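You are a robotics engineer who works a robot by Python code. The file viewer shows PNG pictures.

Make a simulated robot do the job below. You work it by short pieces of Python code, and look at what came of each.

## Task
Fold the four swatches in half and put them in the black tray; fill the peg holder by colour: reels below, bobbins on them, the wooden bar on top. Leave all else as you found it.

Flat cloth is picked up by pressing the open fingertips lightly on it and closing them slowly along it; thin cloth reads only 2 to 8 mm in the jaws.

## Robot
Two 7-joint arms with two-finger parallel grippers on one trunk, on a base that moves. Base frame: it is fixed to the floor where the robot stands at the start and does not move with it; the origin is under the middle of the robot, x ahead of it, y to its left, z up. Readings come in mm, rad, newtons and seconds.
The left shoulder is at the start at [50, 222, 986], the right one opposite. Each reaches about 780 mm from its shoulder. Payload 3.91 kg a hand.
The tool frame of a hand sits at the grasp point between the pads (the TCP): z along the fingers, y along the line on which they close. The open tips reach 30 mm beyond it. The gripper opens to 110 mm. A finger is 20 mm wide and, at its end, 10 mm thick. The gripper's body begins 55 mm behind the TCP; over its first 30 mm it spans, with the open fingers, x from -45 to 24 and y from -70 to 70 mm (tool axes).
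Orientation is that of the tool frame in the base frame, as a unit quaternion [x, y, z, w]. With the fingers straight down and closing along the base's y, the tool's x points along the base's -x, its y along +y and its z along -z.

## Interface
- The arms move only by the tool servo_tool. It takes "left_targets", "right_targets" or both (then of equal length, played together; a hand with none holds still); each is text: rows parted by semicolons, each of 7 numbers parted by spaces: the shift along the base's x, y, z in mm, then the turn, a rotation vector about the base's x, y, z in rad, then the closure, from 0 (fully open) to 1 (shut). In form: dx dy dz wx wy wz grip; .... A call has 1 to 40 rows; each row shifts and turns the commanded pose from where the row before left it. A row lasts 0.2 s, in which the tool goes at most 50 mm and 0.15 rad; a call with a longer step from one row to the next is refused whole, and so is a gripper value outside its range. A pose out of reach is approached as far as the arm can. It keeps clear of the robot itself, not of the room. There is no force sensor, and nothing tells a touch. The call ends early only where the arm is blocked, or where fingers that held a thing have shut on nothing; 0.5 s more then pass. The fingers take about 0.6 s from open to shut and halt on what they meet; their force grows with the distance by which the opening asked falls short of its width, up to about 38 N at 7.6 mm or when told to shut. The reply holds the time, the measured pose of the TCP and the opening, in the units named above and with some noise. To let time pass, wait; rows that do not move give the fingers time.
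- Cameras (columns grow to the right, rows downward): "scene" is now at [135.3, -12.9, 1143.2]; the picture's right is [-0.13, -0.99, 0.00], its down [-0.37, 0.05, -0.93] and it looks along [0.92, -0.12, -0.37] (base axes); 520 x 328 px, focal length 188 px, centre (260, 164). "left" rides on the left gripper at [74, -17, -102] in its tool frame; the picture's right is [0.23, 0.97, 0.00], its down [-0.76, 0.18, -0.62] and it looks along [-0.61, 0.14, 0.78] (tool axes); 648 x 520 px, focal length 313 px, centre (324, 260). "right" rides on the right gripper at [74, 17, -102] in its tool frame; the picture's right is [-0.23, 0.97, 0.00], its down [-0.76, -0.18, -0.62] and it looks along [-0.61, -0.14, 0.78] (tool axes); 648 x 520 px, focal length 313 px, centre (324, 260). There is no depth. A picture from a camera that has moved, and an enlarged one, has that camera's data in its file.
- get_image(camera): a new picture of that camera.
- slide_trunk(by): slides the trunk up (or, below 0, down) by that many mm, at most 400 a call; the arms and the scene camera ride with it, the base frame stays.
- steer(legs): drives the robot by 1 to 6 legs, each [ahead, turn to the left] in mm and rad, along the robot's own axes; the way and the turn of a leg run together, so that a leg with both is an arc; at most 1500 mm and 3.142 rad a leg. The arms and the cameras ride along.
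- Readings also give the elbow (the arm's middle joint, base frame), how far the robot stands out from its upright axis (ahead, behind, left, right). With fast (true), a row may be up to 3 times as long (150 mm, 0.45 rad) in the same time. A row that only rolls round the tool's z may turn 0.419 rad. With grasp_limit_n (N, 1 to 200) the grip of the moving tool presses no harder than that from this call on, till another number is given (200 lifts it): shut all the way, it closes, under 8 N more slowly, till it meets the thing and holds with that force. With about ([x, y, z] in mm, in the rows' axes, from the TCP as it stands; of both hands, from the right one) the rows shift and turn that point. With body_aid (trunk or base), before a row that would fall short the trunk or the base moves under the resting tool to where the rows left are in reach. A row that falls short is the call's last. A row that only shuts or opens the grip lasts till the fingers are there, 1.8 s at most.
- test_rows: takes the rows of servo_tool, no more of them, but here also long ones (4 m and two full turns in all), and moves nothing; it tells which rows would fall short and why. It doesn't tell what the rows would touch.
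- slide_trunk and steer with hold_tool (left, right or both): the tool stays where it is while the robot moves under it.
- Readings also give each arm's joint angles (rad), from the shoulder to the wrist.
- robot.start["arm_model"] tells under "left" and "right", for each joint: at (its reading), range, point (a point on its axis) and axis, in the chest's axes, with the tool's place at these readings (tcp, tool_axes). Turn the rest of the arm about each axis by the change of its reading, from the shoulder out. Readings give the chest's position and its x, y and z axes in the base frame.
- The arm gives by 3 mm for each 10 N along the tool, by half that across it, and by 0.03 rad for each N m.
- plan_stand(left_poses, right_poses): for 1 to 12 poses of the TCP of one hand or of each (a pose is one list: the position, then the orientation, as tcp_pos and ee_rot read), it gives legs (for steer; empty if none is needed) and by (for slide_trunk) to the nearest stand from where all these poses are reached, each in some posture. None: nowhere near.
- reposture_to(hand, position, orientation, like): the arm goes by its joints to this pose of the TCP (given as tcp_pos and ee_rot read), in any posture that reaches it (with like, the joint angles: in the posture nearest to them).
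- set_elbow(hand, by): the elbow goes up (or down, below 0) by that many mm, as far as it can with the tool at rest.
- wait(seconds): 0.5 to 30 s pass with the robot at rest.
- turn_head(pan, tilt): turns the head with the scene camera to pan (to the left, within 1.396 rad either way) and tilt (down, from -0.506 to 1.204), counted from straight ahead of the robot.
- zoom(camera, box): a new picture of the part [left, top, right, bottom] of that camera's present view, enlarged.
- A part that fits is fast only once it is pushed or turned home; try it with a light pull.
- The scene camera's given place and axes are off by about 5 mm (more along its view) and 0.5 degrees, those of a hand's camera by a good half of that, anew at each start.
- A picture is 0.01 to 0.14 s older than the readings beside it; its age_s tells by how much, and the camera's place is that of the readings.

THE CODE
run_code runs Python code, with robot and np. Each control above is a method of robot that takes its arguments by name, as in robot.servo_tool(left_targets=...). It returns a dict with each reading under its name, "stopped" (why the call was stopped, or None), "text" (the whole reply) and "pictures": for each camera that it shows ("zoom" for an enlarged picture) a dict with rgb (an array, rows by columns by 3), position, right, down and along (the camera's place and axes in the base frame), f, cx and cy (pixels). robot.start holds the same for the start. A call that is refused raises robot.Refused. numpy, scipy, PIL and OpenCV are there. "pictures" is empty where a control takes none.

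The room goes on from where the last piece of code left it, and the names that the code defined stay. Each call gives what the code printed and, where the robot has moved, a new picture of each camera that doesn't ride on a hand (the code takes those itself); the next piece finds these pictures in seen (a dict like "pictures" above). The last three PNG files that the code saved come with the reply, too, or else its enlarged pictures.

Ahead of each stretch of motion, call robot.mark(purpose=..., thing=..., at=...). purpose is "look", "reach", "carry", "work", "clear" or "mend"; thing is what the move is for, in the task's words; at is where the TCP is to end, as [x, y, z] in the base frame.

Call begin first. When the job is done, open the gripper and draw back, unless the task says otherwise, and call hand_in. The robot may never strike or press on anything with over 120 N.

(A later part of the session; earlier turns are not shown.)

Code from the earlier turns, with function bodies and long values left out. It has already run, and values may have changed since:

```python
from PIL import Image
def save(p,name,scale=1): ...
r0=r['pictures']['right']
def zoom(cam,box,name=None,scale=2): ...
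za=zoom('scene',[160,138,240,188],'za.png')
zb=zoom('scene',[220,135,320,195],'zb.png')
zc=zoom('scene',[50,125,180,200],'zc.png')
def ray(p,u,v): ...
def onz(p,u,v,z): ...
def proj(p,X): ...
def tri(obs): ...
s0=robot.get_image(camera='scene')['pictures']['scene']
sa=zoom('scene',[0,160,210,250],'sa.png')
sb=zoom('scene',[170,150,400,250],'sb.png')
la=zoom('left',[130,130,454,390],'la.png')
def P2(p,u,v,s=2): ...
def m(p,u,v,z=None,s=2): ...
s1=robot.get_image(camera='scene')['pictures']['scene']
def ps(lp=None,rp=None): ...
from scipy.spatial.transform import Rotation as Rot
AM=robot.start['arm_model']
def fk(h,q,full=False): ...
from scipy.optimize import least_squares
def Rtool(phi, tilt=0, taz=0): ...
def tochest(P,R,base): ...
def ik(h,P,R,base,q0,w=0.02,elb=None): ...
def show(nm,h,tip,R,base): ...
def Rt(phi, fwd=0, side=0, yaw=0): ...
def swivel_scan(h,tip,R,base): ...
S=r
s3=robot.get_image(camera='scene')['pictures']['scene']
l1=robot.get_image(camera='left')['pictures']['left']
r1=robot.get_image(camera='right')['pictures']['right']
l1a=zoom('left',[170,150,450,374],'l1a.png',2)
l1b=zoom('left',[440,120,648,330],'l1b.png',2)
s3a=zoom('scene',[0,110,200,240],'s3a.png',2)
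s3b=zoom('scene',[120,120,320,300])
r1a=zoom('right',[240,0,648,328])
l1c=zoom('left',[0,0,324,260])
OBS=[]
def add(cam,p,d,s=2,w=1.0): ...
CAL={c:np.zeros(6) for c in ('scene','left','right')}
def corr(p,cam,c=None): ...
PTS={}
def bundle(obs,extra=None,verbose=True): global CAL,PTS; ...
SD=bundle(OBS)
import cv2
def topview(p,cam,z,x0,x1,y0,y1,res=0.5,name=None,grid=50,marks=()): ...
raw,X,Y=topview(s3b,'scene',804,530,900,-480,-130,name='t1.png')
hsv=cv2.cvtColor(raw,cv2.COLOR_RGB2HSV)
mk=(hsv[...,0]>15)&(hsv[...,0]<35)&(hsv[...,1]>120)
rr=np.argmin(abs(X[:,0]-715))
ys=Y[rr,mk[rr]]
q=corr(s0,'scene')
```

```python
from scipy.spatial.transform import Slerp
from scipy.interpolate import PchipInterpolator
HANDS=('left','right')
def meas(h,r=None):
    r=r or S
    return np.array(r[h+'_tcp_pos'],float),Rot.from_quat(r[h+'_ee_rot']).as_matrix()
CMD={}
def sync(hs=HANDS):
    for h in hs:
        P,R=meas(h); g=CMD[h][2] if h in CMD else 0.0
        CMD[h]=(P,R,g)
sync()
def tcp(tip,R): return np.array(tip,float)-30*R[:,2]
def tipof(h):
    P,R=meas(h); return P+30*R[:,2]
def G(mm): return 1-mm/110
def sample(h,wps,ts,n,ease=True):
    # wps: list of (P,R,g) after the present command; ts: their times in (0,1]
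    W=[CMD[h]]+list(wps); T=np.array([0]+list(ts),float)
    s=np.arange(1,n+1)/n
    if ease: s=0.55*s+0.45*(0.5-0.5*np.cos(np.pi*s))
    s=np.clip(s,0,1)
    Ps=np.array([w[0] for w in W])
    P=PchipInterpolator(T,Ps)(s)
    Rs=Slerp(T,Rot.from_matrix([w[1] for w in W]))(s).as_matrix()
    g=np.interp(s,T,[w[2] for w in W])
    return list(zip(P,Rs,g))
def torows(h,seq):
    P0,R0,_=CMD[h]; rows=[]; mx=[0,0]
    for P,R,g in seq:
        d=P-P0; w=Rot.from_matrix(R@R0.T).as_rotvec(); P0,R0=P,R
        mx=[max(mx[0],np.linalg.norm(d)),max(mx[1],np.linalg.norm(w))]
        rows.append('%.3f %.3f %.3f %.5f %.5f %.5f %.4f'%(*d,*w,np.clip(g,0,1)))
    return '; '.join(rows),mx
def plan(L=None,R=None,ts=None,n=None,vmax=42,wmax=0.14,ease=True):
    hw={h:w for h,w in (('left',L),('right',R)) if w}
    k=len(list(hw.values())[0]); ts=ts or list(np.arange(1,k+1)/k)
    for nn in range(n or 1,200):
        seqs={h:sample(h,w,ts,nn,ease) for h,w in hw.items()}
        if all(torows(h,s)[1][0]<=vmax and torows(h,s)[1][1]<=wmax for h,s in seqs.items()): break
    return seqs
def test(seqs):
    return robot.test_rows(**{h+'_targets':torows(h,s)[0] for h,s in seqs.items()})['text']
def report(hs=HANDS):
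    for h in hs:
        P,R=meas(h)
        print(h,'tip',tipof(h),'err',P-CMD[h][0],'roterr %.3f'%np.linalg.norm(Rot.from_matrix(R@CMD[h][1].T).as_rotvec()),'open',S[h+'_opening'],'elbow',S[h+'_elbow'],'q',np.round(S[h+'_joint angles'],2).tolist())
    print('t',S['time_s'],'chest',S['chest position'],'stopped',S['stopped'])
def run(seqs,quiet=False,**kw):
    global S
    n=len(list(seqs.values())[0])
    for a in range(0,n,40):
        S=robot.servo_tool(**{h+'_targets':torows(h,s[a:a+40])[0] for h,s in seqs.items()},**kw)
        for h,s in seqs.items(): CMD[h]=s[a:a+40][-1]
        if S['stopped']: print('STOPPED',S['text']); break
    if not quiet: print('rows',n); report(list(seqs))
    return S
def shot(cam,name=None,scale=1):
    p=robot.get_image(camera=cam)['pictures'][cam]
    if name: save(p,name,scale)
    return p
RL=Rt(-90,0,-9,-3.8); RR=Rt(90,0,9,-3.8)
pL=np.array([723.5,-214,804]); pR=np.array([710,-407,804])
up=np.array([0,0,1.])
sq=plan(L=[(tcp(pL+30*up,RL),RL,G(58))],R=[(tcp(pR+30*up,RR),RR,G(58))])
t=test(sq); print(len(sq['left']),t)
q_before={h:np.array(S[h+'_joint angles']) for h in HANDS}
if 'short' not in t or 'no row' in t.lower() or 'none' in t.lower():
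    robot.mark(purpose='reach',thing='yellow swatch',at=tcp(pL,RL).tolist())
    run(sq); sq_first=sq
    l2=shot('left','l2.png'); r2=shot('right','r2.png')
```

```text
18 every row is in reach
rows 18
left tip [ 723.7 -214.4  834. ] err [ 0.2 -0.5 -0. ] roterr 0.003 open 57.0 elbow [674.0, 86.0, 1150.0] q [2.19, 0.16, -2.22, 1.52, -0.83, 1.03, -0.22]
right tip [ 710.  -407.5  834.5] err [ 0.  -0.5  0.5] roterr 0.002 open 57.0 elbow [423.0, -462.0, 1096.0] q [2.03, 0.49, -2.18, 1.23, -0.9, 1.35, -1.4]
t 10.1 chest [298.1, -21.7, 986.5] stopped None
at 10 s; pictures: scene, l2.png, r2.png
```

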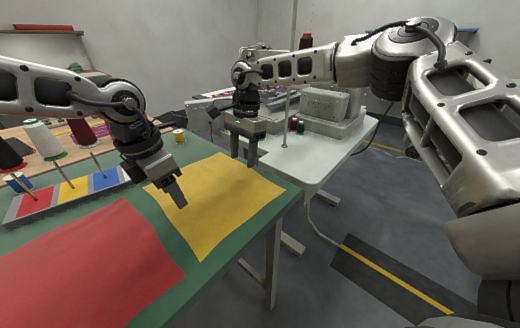

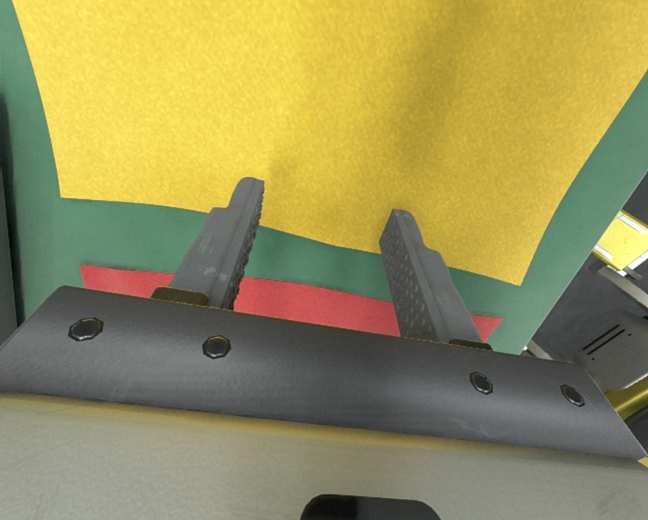

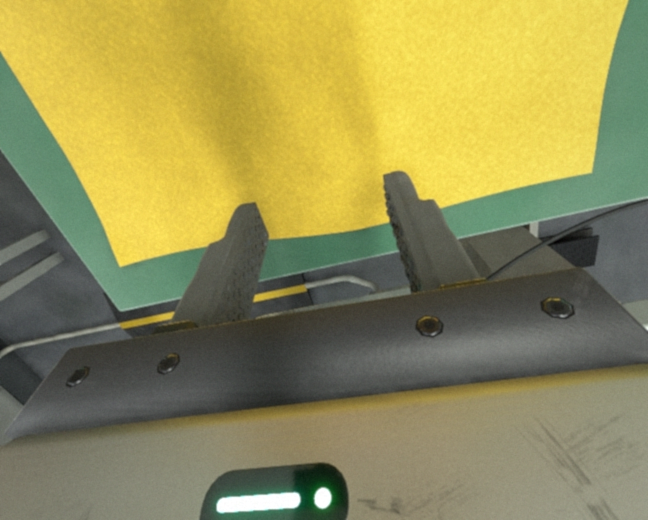

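```python
def multi(cam,pts,name,half=27,scale=0.66,cols=3):
    # enlarged patches round pixel points, tiled; returns the pictures
    ps_=[];tiles=[]
    W,H=(520,328) if cam=='scene' else (648,520)
    for (u,v) in pts:
        hw=half*W/H
        l=min(max(0,u-hw),W-2*hw); t=min(max(0,v-half),H-2*half)
        p=zoom(cam,[l,t,l+2*hw,t+2*half]); ps_.append(p); tiles.append(np.asarray(p['rgb']).astype('uint8'))
    while len(tiles)%cols: tiles.append(np.zeros_like(tiles[0]))
    im=np.vstack([np.hstack(tiles[i:i+cols]) for i in range(0,len(tiles),cols)])
    Image.fromarray(im).save(name); return ps_
l2z=multi('left',[(60,197),(521,286),(80,265),(502,318)],'a.png',half=44,cols=2)
r2z=multi('right',[(120,267),(593,173)],'b.png',half=44,cols=2)
l2b=zoom('left',[470,130,648,460],'c.png',2)
# the elbow rule: compare with a least-change model
def jac(h,q):
    p,T,pts,ax=fk(h,q,True); return np.vstack([np.cross(ax,p-pts).T/1000,ax.T])
def baseof(r=None):
    r=r or S; c=r['chest position']; a=r['chest axes'][0]; return (c[0],c[1],np.degrees(np.arctan2(a[1],a[0])),c[2])
def simulate(h,seq,q,base=None,Wt=np.ones(7)):
    base=base or baseof(); q=np.array(q,float); out=[]; rg=np.array(AM[h]['range'])
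    for P,R,_ in seq:
        Pc,Rc,Rz=tochest(P,R,base)
        for it in range(12):
            p,T=fk(h,q); e=np.concatenate([(Pc-p)/1000,Rot.from_matrix(Rc@T.T).as_rotvec()])
            J=jac(h,q)/Wt; q=np.clip(q+0.5*(J.T@np.linalg.solve(J@J.T+1e-5*np.eye(6),e))/Wt,rg[:,0],rg[:,1])
        p,T,pts,_=fk(h,q,True); out.append((q.copy(),Rz@pts[3]+[base[0],base[1],base[3]],np.linalg.norm(p-Pc)))
    return out
for h in HANDS:
    o=simulate(h,sq_first[h],q_before[h])[-1]; print(h,np.round(o[0],2).tolist(),o[1],S[h+'_joint angles'],S[h+'_elbow'])
```

```text
left [2.2, 0.16, -2.23, 1.53, -0.82, 1.02, -0.22] [ 673.1   85.8 1151.7] [2.194, 0.162, -2.215, 1.522, -0.834, 1.026, -0.215] [674.0, 86.0, 1150.0]
right [2.12, 0.42, -2.38, 1.23, -0.72, 1.27, -1.48] [ 427.4 -445.1 1119.7] [2.032, 0.494, -2.178, 1.229, -0.899, 1.353, -1.405] [423.0, -462.0, 1096.0]
at 10 s; pictures: a.png, b.png, c.png
```

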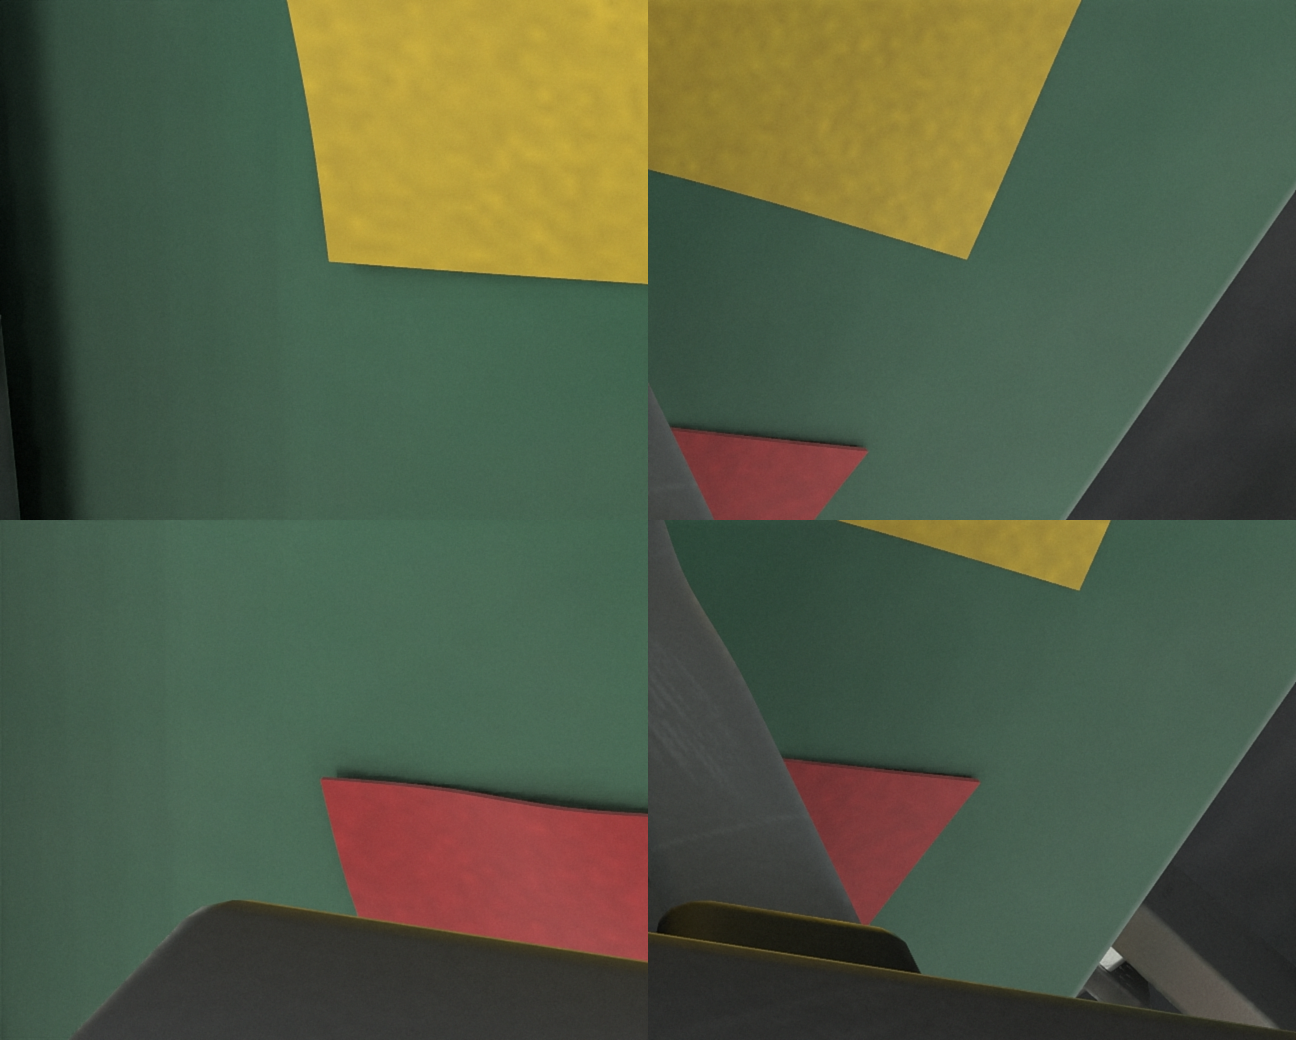

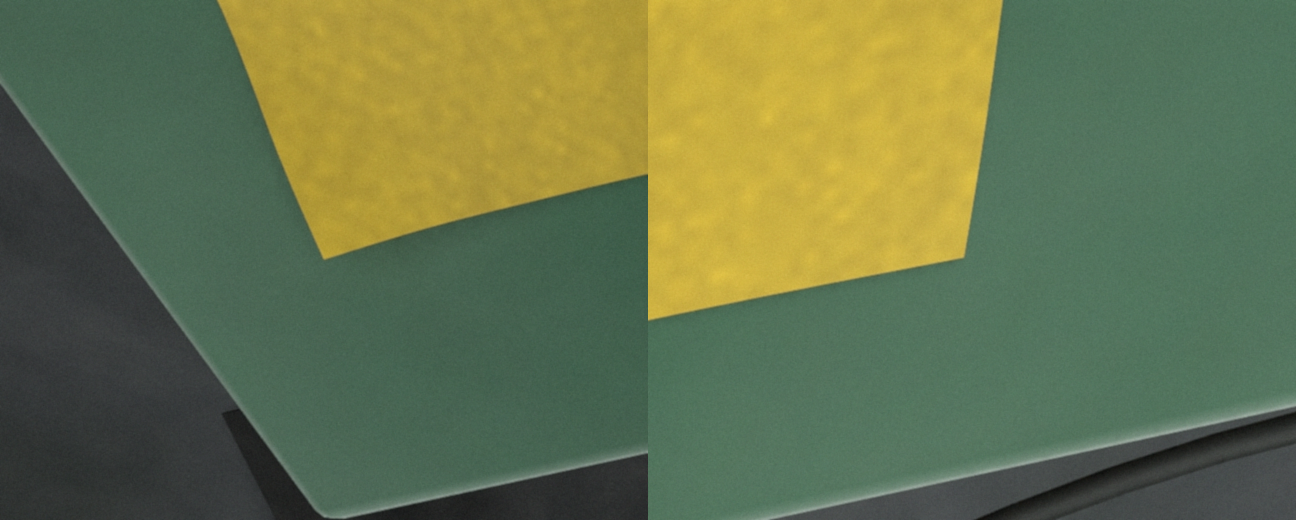

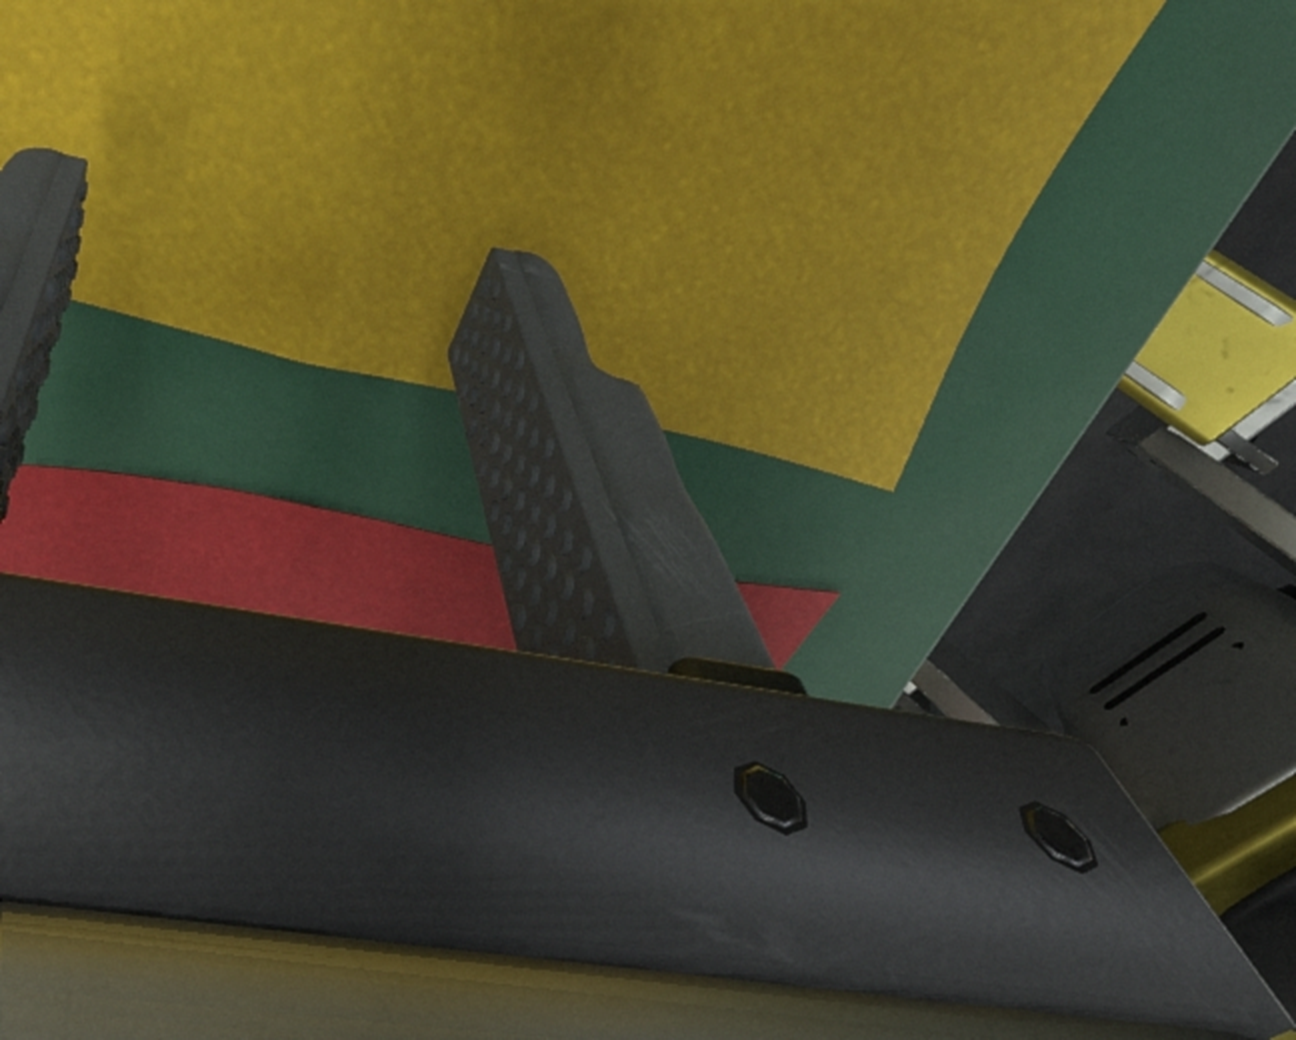

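```python
def addm(cam,ps_,items,cols=2,w=1.0):
    W,H=(520,328) if cam=='scene' else (648,520)
    for k,(u,v) in items:
        i=int(v//H)*cols+int(u//W); add(cam,ps_[i],{k:(u%W,v%H)},1,w)
addm('left',l2z,[('Yfl',(329,262)),('Ynl',(967,260)),('Rfr',(322,779)),('Rnr',(980,782))])
addm('right',r2z,[('Ynr',(324,260)),('Yfr',(964,258))])
SD=bundle(OBS)
for n in PTS:
    if n[0] in 'RYW' or n.startswith('tip'): print(n,PTS[n],SD[n])
def mc(p,cam,u,v,z,s=1): return onz(corr(p,cam),u/s,v/s,z)
for uv in [(1210,255),(1210,445),(1140,445),(1200,565),(1150,660),(1290,800),(920,670)]:
    print(uv,[np.round(mc(l2b,'left',*uv,z,2)).tolist() for z in (0,200,400,600)])
```

```text
scene [ 0.6 -2.7 -9.5] [0.11, -0.45, 0.04] sd [1.  1.9 1.3] [0.09, 0.09, 0.08]
left [-1.2 -0.1  2. ] [-0.08, 0.25, -0.1] sd [0.8 1.3 1.9] [0.17, 0.13, 0.07]
right [0.9 2.2 2.3] [0.09, -0.02, -0.08] sd [0.9 1.3 1.9] [0.14, 0.1, 0.1]
rms px 0.3151815765281328 [('Rnl', 'right', [0.2, -1.5]), ('tipR', 'scene', [-0.2, -1.3]), ('Yfr', 'scene', [-1.1, -0.0]), ('pYnr', 'scene', [-1.3, -0.2]), ('Yfl', 'scene', [-0.7, -0.6]), ('Rnl', 'scene', [-0.4, 0.7])]
Wnr [580.1 155.7 803.6] [1.2 0.5 2.3]
Wfr [861.5 132.1 803.8] [0.7 0.8 2.1]
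Rnl [582.5 109.8 803.1] [0.9 0.5 2.1]
Rfl [864.6 105.8 804.4] [0.7 0.8 2.2]
Rfr [ 863.1 -146.2  805.2] [0.4 0.4 2. ]
Rnr [ 580.2 -141.1  804.7] [0.7 0.5 2.1]
Yfl [ 863.5 -189.4  805.9] [0.3 0.4 2. ]
Yfr [ 848.9 -439.6  804.6] [0.8 0.9 2.2]
Ynr [ 567.4 -420.3  807.2] [0.6 0.5 2.1]
Ynl [ 581.7 -169.6  804.9] [0.6 0.4 2.1]
tipR [981.3 -10.8 903.8] [1.5 0.7 2.3]
tipY [966.8 -75.1 902.8] [1.3 0.6 2.3]
tipB [ 950.4 -139.5  903.9] [7.8 1.  3.6]
tipW [ 935.8 -203.5  904. ] [9.5 2.  4.1]
(1210, 255) [[-364.0, -55.0, 0.0], [-138.0, -98.0, 200.0], [88.0, -141.0, 400.0], [315.0, -185.0, 600.0]]
(1210, 445) [[-524.0, 168.0, 0.0], [-264.0, 79.0, 200.0], [-5.0, -10.0, 400.0], [254.0, -99.0, 600.0]]
(1140, 445) [[-436.0, 181.0, 0.0], [-195.0, 89.0, 200.0], [46.0, -3.0, 400.0], [287.0, -94.0, 600.0]]
(1200, 565) [[-631.0, 340.0, 0.0], [-350.0, 216.0, 200.0], [-69.0, 91.0, 400.0], [212.0, -33.0, 600.0]]
(1150, 660) [[-668.0, 505.0, 0.0], [-380.0, 347.0, 200.0], [-91.0, 189.0, 400.0], [198.0, 30.0, 600.0]]
(1290, 800) [[-1082.0, 751.0, 0.0], [-708.0, 542.0, 200.0], [-334.0, 333.0, 400.0], [39.0, 125.0, 600.0]]
(920, 670) [[-347.0, 566.0, 0.0], [-124.0, 395.0, 200.0], [98.0, 224.0, 400.0], [321.0, 54.0, 600.0]]
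at 10 s; pictures: none, as the robot has not moved
```

```python
pL=np.array([723.5,-213.5,804.5]); pR=np.array([710,-406,804.5])
sq=plan(L=[(tcp(pL,RL),RL,G(58))],R=[(tcp(pR,RR),RR,G(58))],n=5)
run(sq)
l3=shot('left','l3.png'); r3=shot('right','r3.png')
```

```text
rows 5
left tip [ 723.3 -213.4  804.5] err [-0.2  0.  -0. ] roterr 0.004 open 57.0 elbow [680.0, 81.0, 1138.0] q [2.15, 0.15, -2.24, 1.54, -0.87, 0.96, -0.2]
right tip [ 709.8 -406.2  804.8] err [-0.2 -0.2  0.3] roterr 0.001 open 57.0 elbow [427.0, -466.0, 1083.0] q [1.98, 0.5, -2.19, 1.25, -0.93, 1.29, -1.4]
t 11.6 chest [298.0, -21.7, 986.5] stopped None
at 12 s; pictures: scene, l3.png, r3.png
```

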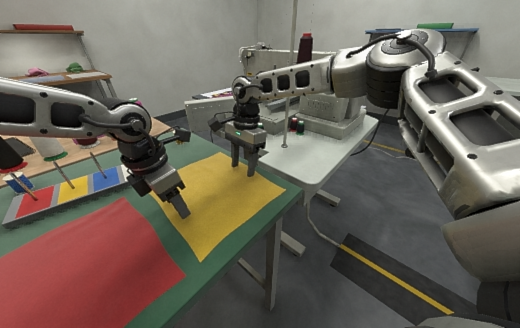

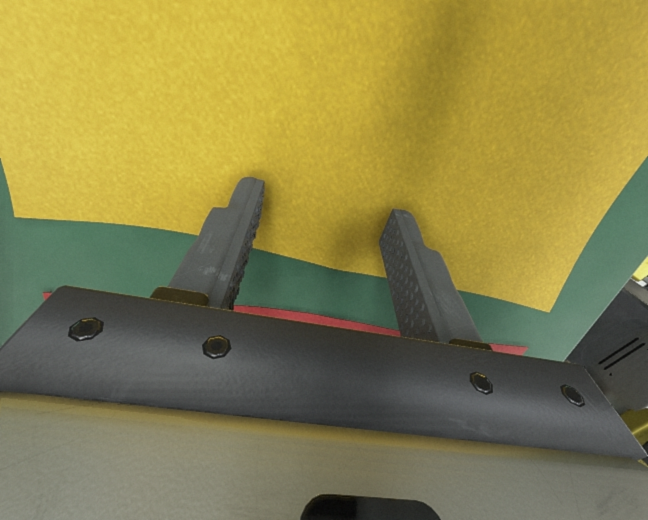

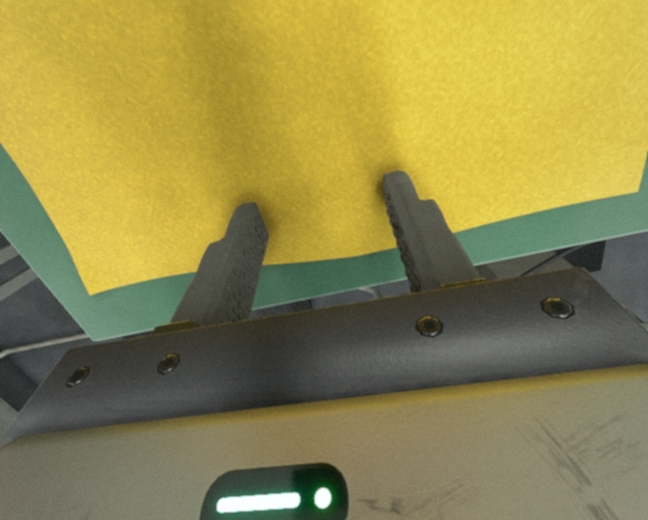

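```python
pL[2]=pR[2]=801.0
run(plan(L=[(tcp(pL,RL),RL,G(58))],R=[(tcp(pR,RR),RR,G(58))],n=2))
l3=zoom('left',[180,120,460,345],'l3.png',1); r3=zoom('right',[180,120,460,345],'r3.png',1)
```

```text
rows 2
left tip [ 724.  -213.6  802.9] err [ 0.5 -0.1  1.9] roterr 0.001 open 57.0 elbow [681.0, 80.0, 1137.0] q [2.14, 0.15, -2.24, 1.54, -0.88, 0.96, -0.2]
right tip [ 710.  -406.2  802.7] err [-0.1 -0.2  1.7] roterr 0.002 open 57.0 elbow [427.0, -466.0, 1082.0] q [1.98, 0.5, -2.19, 1.25, -0.93, 1.29, -1.4]
t 12.2 chest [297.9, -21.5, 986.6] stopped None
at 12 s; pictures: scene, l3.png, r3.png
```

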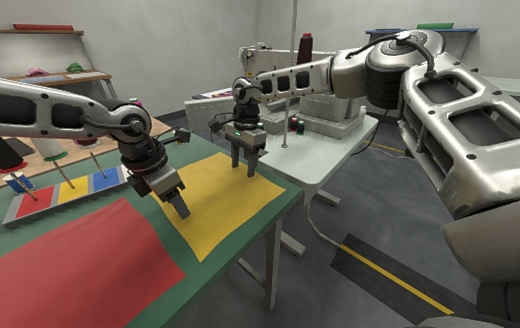

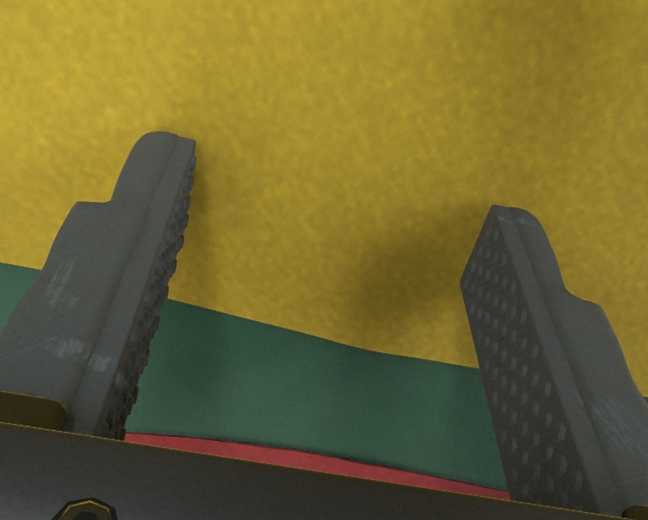

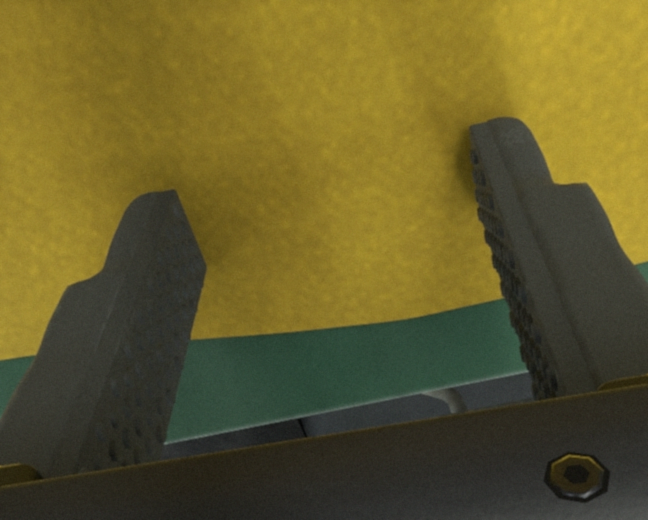

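```python
robot.mark(purpose='work',thing='yellow swatch',at=tcp(pL,RL).tolist())
run(plan(L=[(tcp(pL,RL),RL,1.0)],R=[(tcp(pR,RR),RR,1.0)],n=10,ease=False))
l4=shot('left','l4.png'); r4=shot('right','r4.png'); s4=zoom('scene',[120,120,320,280],'s4.png',2)
```

```text
rows 10
left tip [ 724.1 -214.7  803.1] err [ 0.5 -1.   2.1] roterr 0.010 open 2.5 elbow [681.0, 81.0, 1137.0] q [2.14, 0.16, -2.24, 1.55, -0.88, 0.95, -0.19]
right tip [ 710.2 -405.2  802.8] err [0.1 0.8 1.8] roterr 0.004 open 2.5 elbow [427.0, -466.0, 1082.0] q [1.98, 0.5, -2.18, 1.25, -0.93, 1.29, -1.4]
t 16.4 chest [297.8, -21.4, 986.5] stopped None
at 16 s; pictures: scene, l4.png, r4.png, s4.png
```

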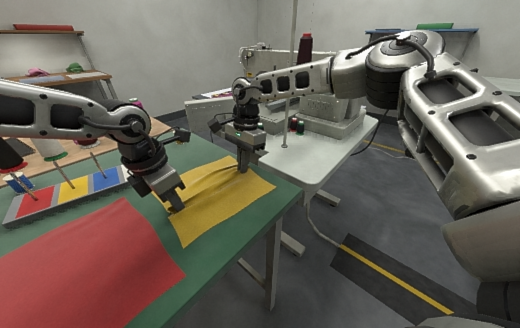

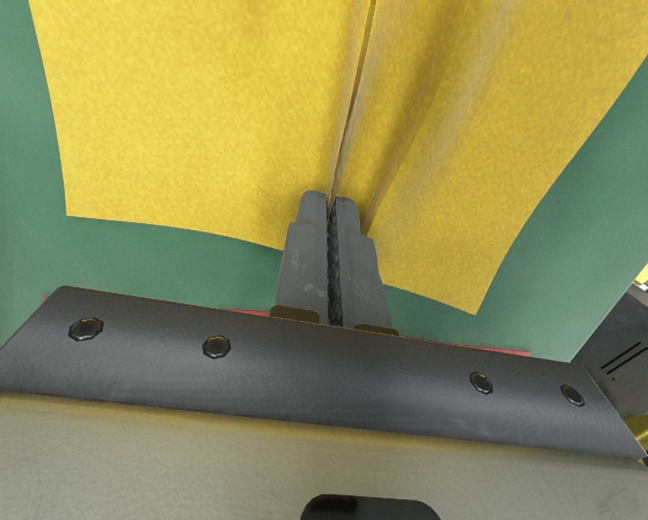

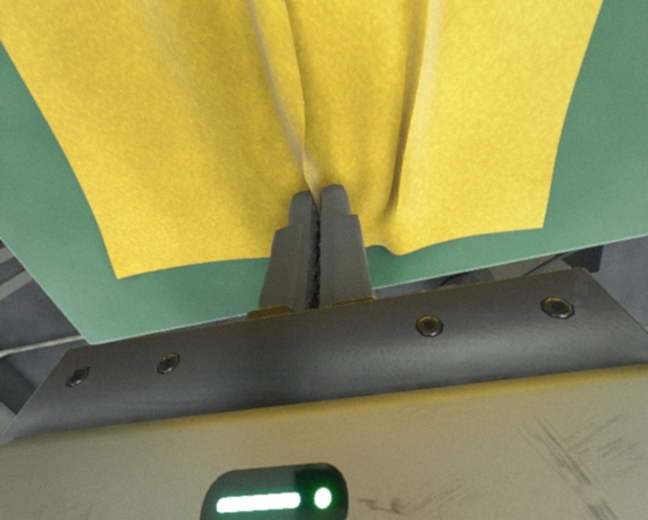

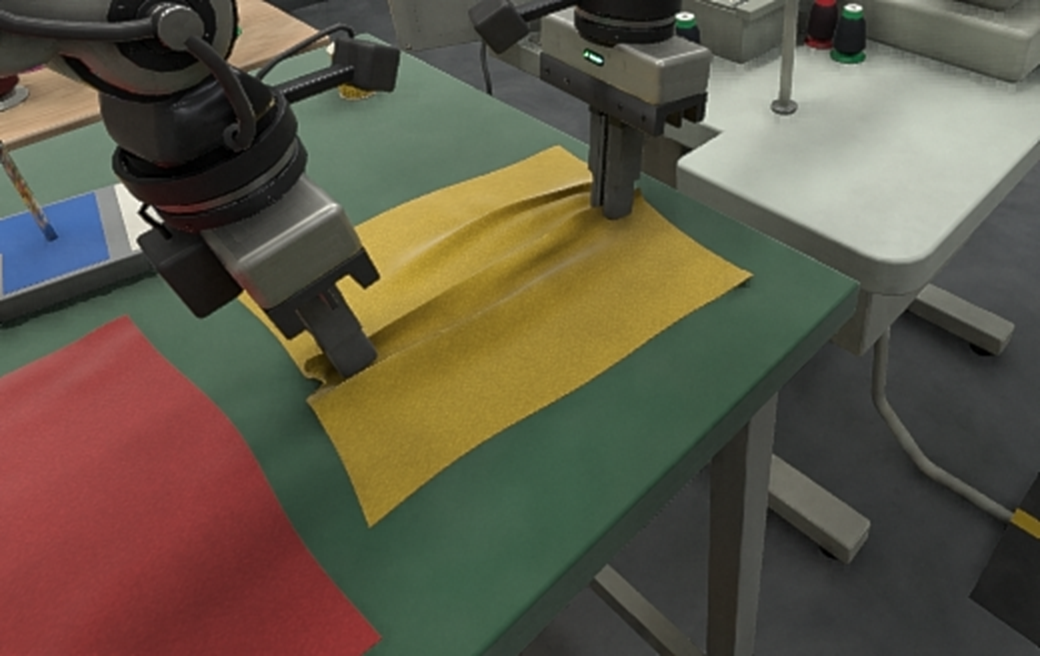

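```python
print('left far',mc(l4,'left',66,215,803),'near',mc(l4,'left',476,315,803))
print('right far',mc(r4,'right',543,228,803),'near',mc(r4,'right',117,279,803))
for n in ('Yfl','Ynl','Yfr','Ynr'): print(n,PTS[n])
a=zoom('left',[230,100,430,260],'a.png',1.5); b=zoom('right',[230,100,430,280],'b.png',1.5); c=zoom('scene',[150,185,210,230],'c.png',2)
```

```text
left far [ 843.  -194.3  803. ] near [ 626.1 -163.6  803. ]
right far [ 809.7 -445.3  803. ] near [ 588.1 -415.   803. ]
Yfl [ 863.5 -189.4  805.9]
Ynl [ 581.7 -169.6  804.9]
Yfr [ 848.9 -439.6  804.6]
Ynr [ 567.4 -420.3  807.2]
at 16 s; pictures: a.png, b.png, c.png
```

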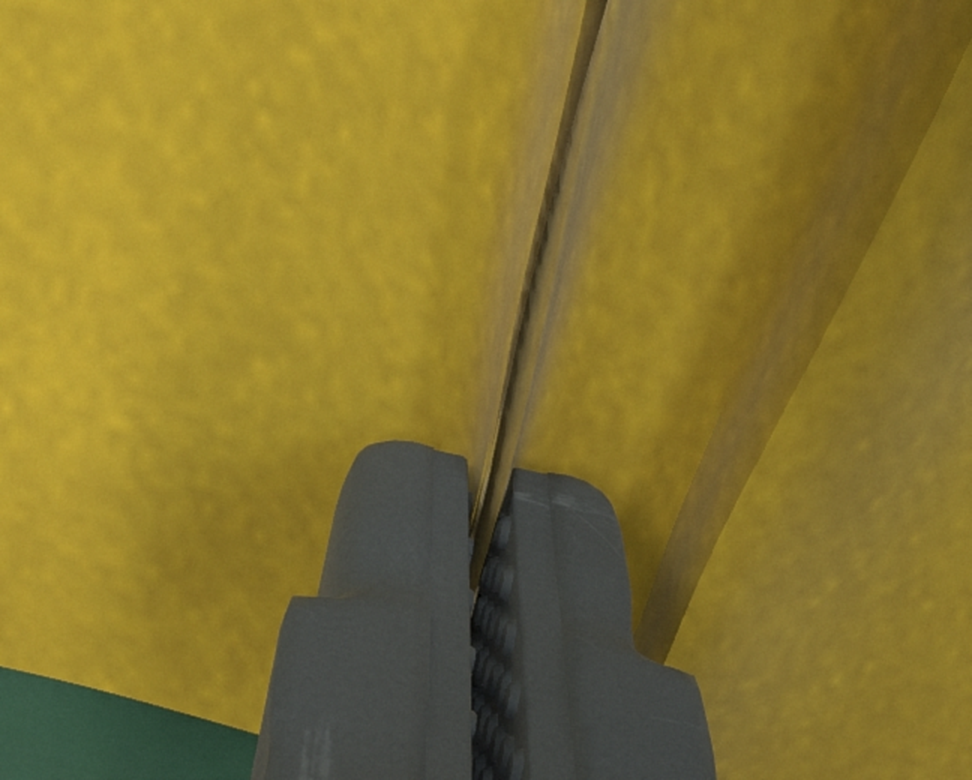

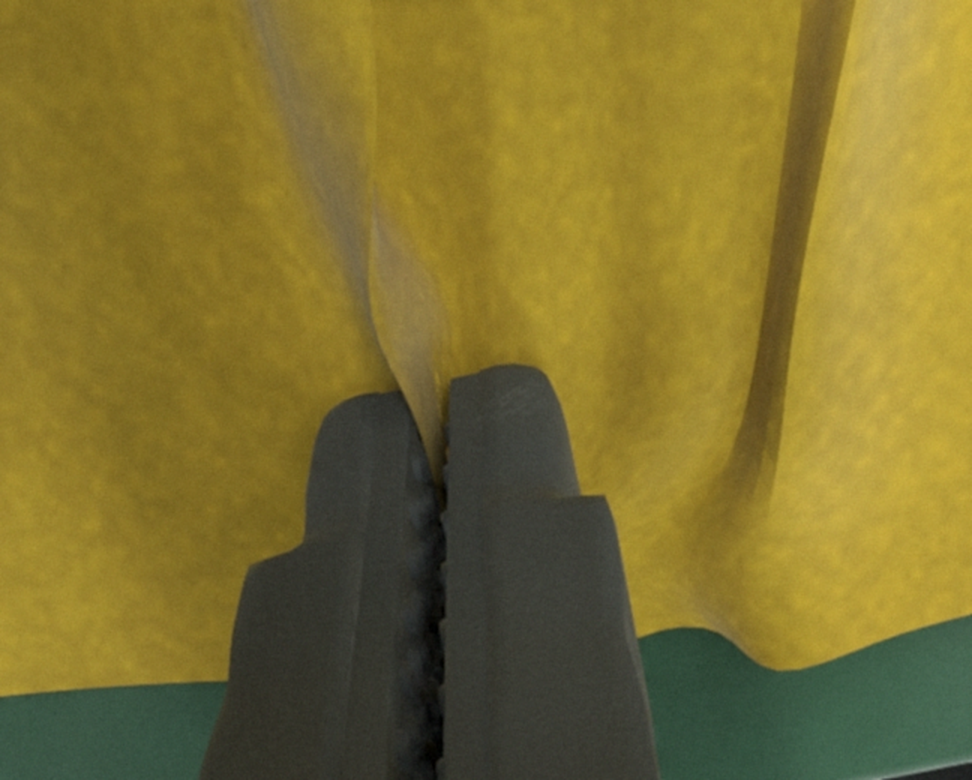

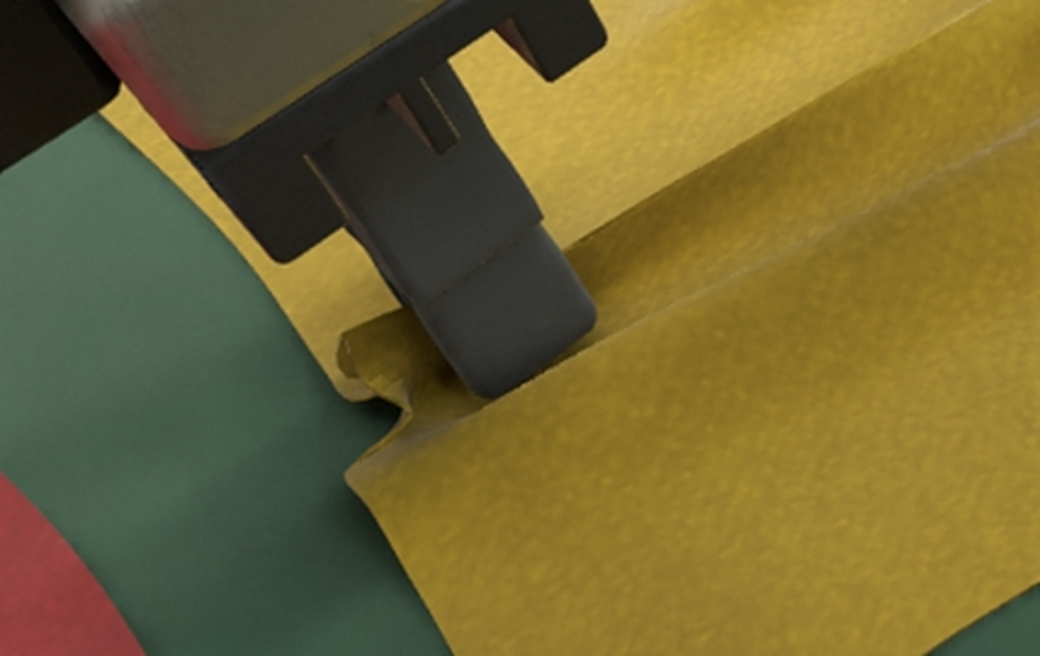

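```python
def endpose(legs,b=None):
    b=b or baseof(); x,y,th=b[0],b[1],np.radians(b[2]); tr=[]
    for d,a in legs:
        for i in range(20):
            x+=d/20*np.cos(th+a/40); y+=d/20*np.sin(th+a/40); th+=a/20; tr.append((x,y,np.degrees(th)))
    return np.array([x,y,np.degrees(th)]),np.array(tr)
def pq(P,R): return [float(v) for v in P]+Rot.from_matrix(R).as_quat().tolist()
for h,x,y,z in [('left',1000,300,830),('left',1050,300,830),('left',1100,300,830),('left',1150,300,830),('left',1200,200,830),('right',1000,-100,830),('right',1050,-100,830),('right',1100,0,830),('right',1150,0,830),('right',1200,100,830),('right',1250,100,830),('right',1150,0,950),('right',1200,0,950)]:
    r=robot.plan_stand(**{h+'_poses':[pq([x,y,z],Rtool(0))]})
    print(h,x,y,z,endpose(r['legs'])[0] if r['legs'] else r['legs'],r['by'])
for x in (1000,1050,1080,1110):
    r=robot.plan_stand(left_poses=[pq([x,600,950],Rt(-90,35,0))],right_poses=[pq([x,405,950],Rt(90,35,18))])
    print('both',x,endpose(r['legs'])[0] if r['legs'] else r['legs'],r['by'])
```

```text
left 1000 300 830 [428.4  83.8 -24.6] -100.0
left 1050 300 830 [428.4  83.8 -39.5] -100.0
left 1100 300 830 [428.4  83.8 -54.5] -100.0
left 1150 300 830 [428.4  83.8 -54.5] -100.0
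left 1200 200 830 None None
right 1000 -100 830 [397.2  15.6  35.4] -100.0
right 1050 -100 830 [428.4  83.8  35.5] -100.0
right 1100 0 830 [428.4  83.8  65.4] -100.0
right 1150 0 830 [428.4  83.8  65.4] -100.0
right 1200 100 830 None None
right 1250 100 830 None None
right 1150 0 950 None None
right 1200 0 950 None None
both 1000 [453.8 319.6   5.4] -100.0
both 1050 [453.8 319.6   5.4] -100.0
both 1080 [453.8 319.6   5.4] -100.0
both 1110 None None
at 16 s; pictures: scene
```

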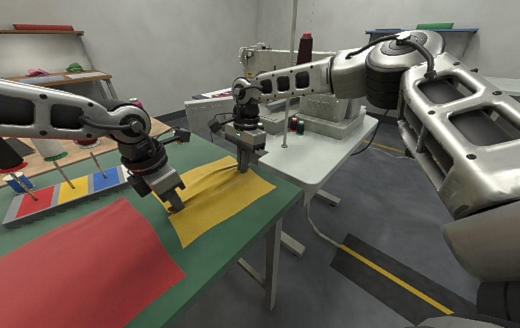

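```python
robot.mark(purpose='work',thing='yellow swatch',at=tcp(pL+165*up,RL).tolist())
run(plan(L=[(tcp(pL+165*up,RL),RL,1.0)],R=[(tcp(pR+165*up,RR),RR,1.0)],n=10))
l5=shot('left','l5.png'); r5=shot('right','r5.png'); s5=zoom('scene',[60,70,320,260],'s5.png',2)
```

```text
rows 10
left tip [ 723.6 -213.8  965.8] err [ 0.1 -0.1 -0.2] roterr 0.008 open 2.5 elbow [646.0, 100.0, 1189.0] q [2.36, 0.17, -2.1, 1.32, -0.69, 1.34, -0.31]
right tip [ 710.1 -405.2  966.2] err [0.1 0.8 0.2] roterr 0.003 open 2.5 elbow [422.0, -433.0, 1141.0] q [2.2, 0.4, -2.12, 0.99, -0.8, 1.66, -1.46]
t 18.9 chest [298.2, -21.7, 985.6] stopped None
at 20 s; pictures: scene, l5.png, r5.png, s5.png
```

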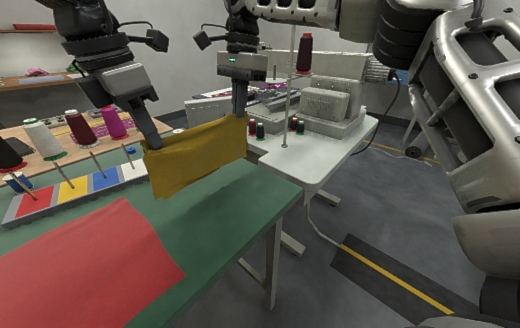

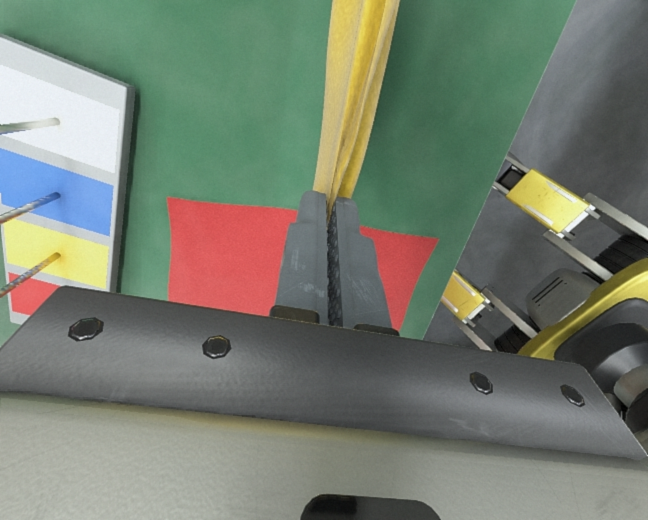

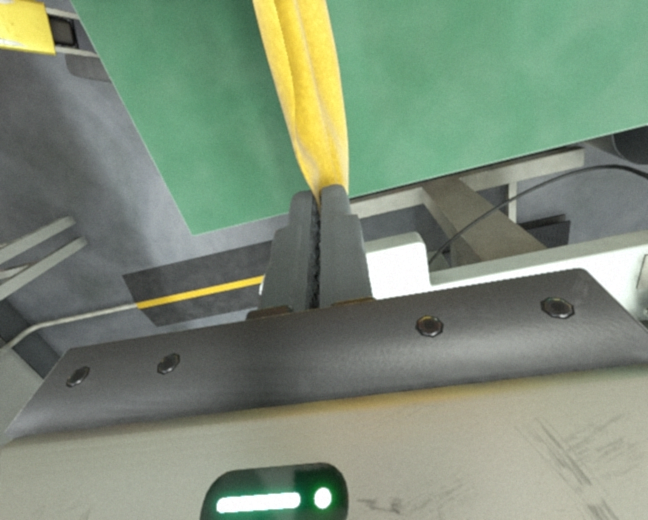

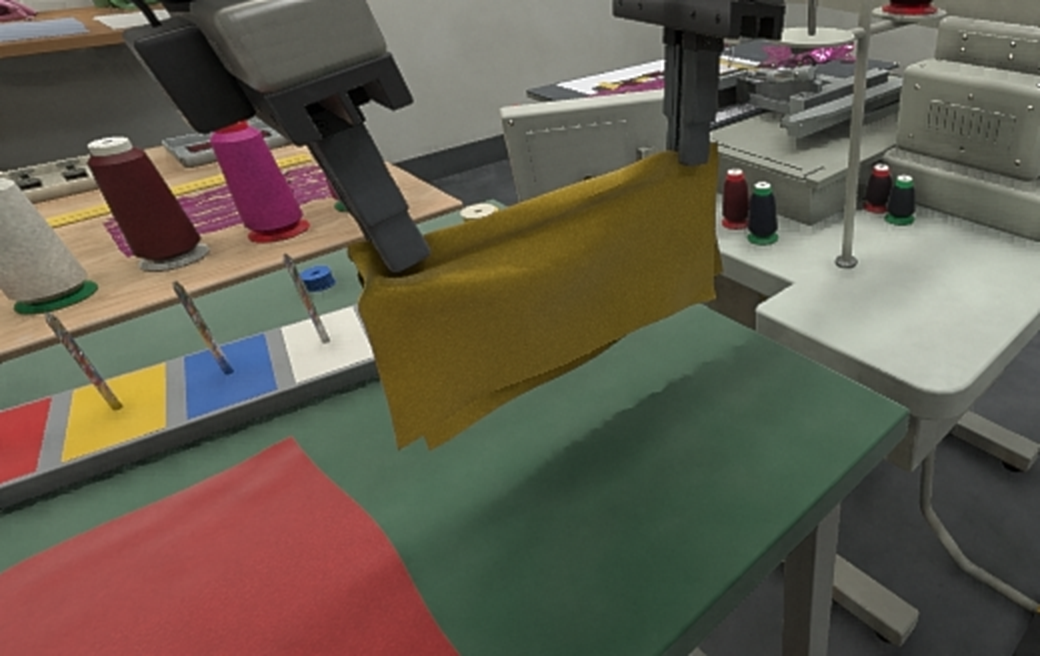

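```python
def onplane(p,cam,u,v,P0,nrm,s=2):
    o,d=ray(corr(p,cam),u/s,v/s); return o+d*((np.array(P0)-o)@nrm)/(d@nrm)
nrm=np.cross(pL-pR,up); nrm/=np.linalg.norm(nrm)
for uv in [(398,450),(431,450),(714,300),(722,272),(350,248),(718,142),(560,375),(550,365)]:
    print(uv,onplane(s5,'scene',*uv,pL,nrm))
# tray from the first views, with the calibration
for h in (828,832,836):
    print(h,'rim',mc(zc,'scene',138,405,h,2),mc(zc,'scene',805,379,h,2),mc(zc,'scene',435,266,h,2),mc(zc,'scene',905,252,h,2))
print('foot',mc(zc,'scene',165,463,800.5,2),mc(zc,'scene',812,434,800.5,2),mc(zc,'scene',915,335,800.5,2))
print('wall',mc(s1,'scene',306,440,0,2),mc(s1,'scene',385,327,0,2),mc(s1,'scene',484,190,0,2),'table',mc(s1,'scene',227,80,800.5,2),mc(s1,'scene',350,8,800.5,2))
print('blue',[mc(s1,'scene',*uv,803,2) for uv in [(254,74),(378,99),(461,30),(376,13)]],[mc(sa,'scene',*uv,803,2) for uv in [(362,446),(644,209),(311,226)]])
```

```text
(398, 450) [ 726.2 -174.9  857.9]
(431, 450) [ 725.1 -190.7  846.3]
(714, 300) [ 708.8 -423.4  848.1]
(722, 272) [ 708.1 -433.5  870.3]
(350, 248) [ 725.1 -191.2  983.6]
(718, 142) [ 707.9 -435.3  976.7]
(560, 375) [ 718.8 -280.9  852.2]
(550, 365) [ 719.1 -275.7  863.8]
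828 rim [951.8 707.1 828. ] [941.3 369.6 828. ] [1181.6  697.4  828. ] [1169.7  393.3  828. ]
832 rim [941.5 698.1 832. ] [931.2 364.8 832. ] [1168.5  688.6  832. ] [1156.8  388.3  832. ]
836 rim [931.3 689.1 836. ] [921. 360. 836.] [1155.3  679.7  836. ] [1143.8  383.2  836. ]
foot [936.2 692.1 800.5] [928.4 366.6 800.5] [1078.1  361.8  800.5]
wall [183.3 729.5   0. ] [606.9 720.3   0. ] [1411.3  689.     0. ] table [577.2 719.3 800.5] [914.8 707.2 800.5]
blue [array([605. , 685.9, 803. ]), array([603.2, 444.1, 803. ]), array([882.3, 433.2, 803. ]), array([902.3, 634.8, 803. ])] [array([593.7, 436.8, 803. ]), array([881. , 431.1, 803. ]), array([884.3, 681.7, 803. ])]
at 20 s; pictures: none, as the robot has not moved
```

```python
def pair(c,yaw=0,fwd=0,sl=-9,sr=9,g=1.0,sep=193.0,fr=None):
    Rz=Rot.from_euler('z',yaw,degrees=True).as_matrix(); c=np.array(c,float); d=Rz@[0,sep/2,0]
    A=Rt(-90,fwd,sl,yaw); B=Rt(90,fwd if fr is None else fr,sr,yaw)
    return (tcp(c+d,A),A,g),(tcp(c-d,B),B,g)
def planp(pairs,**kw): return plan(L=[p[0] for p in pairs],R=[p[1] for p in pairs],**kw)
def moved(w,b0,b1):
    Rz=Rot.from_euler('z',b1[2]-b0[2],degrees=True).as_matrix()
    return (Rz@(w[0]-[b0[0],b0[1],b0[3]])+[b1[0],b1[1],b1[3]],Rz@w[1],w[2])
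def summ(tag,seqs,q,base):
    qo={}
    for h,s in seqs.items():
        o=simulate(h,s,q[h],base); Q=np.array([x[0] for x in o]); E=np.array([x[1] for x in o]); qo[h]=Q[-1]
        print('  ',tag,h,'n',len(s),'err %.0f'%max(x[2] for x in o),'q2min %.2f q3min %.2f q4 %.2f..%.2f q6 %.2f..%.2f'%(Q[:,1].min(),Q[:,2].min(),Q[:,3].min(),Q[:,3].max(),Q[:,5].min(),Q[:,5].max()),'elb ymax %d zmin %d'%(E[:,1].max(),E[:,2].min()),'end',E[-1])
    return qo
def qnow(): return {h:np.array(S[h+'_joint angles']) for h in HANDS}
b0=baseof(); keep=dict(CMD)
for T in [(425,230,16,986),(425,200,20,986),(425,260,12,986)]:
    print(T)
    CMD.update(keep)
    carry=pair((745,-190,985),yaw=-22,fwd=10,sl=-5,sr=13)
    q=summ('carry',planp([carry]),qnow(),b0)
    for h,w in zip(HANDS,carry): CMD[h]=moved(w,b0,T)
    print('   at T',CMD['left'][0],CMD['right'][0])
    sq=planp([pair((950,510,985),0,25,2,20),pair((1100,515,945),0,45,5,23),pair((1075,515,890),0,40,5,23),pair((980,515,818),0,22,3,21)],ts=[0.3,0.6,0.75,1])
    q=summ('lay',sq,q,T)
CMD.update(keep)
```

```text
(425, 230, 16, 986)
   carry left n 4 err 0 q2min 0.23 q3min -2.14 q4 1.38..1.55 q6 1.35..1.38 elb ymax 200 zmin 1190 end [ 649.   200.6 1190.5]
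   carry right n 4 err 0 q2min 0.40 q3min -2.11 q4 1.12..1.47 q6 1.27..1.58 elb ymax -416 zmin 1150 end [ 387.1 -416.4 1188.1]
   at T [ 837.3  485.1 1014.8] [ 901.9  293.3 1014.2]
   lay left n 20 err 0 q2min 0.26 q3min -2.26 q4 0.67..1.53 q6 0.78..1.37 elb ymax 651 zmin 1080 end [ 620.2  645.7 1086.6]
   lay right n 20 err 0 q2min 0.00 q3min -2.43 q4 1.00..1.46 q6 0.52..1.23 elb ymax 112 zmin 1127 end [ 784.   106.6 1130.2]
(425, 200, 20, 986)
   carry left n 4 err 0 q2min 0.23 q3min -2.14 q4 1.38..1.55 q6 1.35..1.38 elb ymax 200 zmin 1190 end [ 649.   200.6 1190.5]
   carry right n 4 err 0 q2min 0.40 q3min -2.11 q4 1.12..1.47 q6 1.27..1.58 elb ymax -416 zmin 1150 end [ 387.1 -416.4 1188.1]
   at T [ 818.5  483.2 1014.8] [ 896.3  296.4 1014.2]
   lay left n 20 err 1182 q2min -0.40 q3min -2.57 q4 0.03..1.51 q6 -2.01..1.94 elb ymax 619 zmin 891 end [201.2 220.6 891.6]
   lay right n 20 err 0 q2min 0.00 q3min -2.46 q4 0.98..1.46 q6 0.54..1.23 elb ymax 107 zmin 1127 end [ 792.2  102.2 1129.4]
(425, 260, 12, 986)
   carry left n 4 err 0 q2min 0.23 q3min -2.14 q4 1.38..1.55 q6 1.35..1.38 elb ymax 200 zmin 1190 end [ 649.   200.6 1190.5]
   carry right n 4 err 0 q2min 0.40 q3min -2.11 q4 1.12..1.47 q6 1.27..1.58 elb ymax -416 zmin 1150 end [ 387.1 -416.4 1188.1]
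   at T [ 854.1  485.7 1014.8] [ 905.2  289.9 1014.2]
   lay left n 20 err 0 q2min 0.37 q3min -2.30 q4 0.90..1.55 q6 0.76..1.37 elb ymax 680 zmin 1095 end [ 630.   676.  1098.3]
   lay right n 20 err 0 q2min 0.01 q3min -2.39 q4 1.01..1.46 q6 0.51..1.23 elb ymax 119 zmin 1126 end [ 774.9  111.2 1129.8]
at 20 s; pictures: none, as the robot has not moved
```

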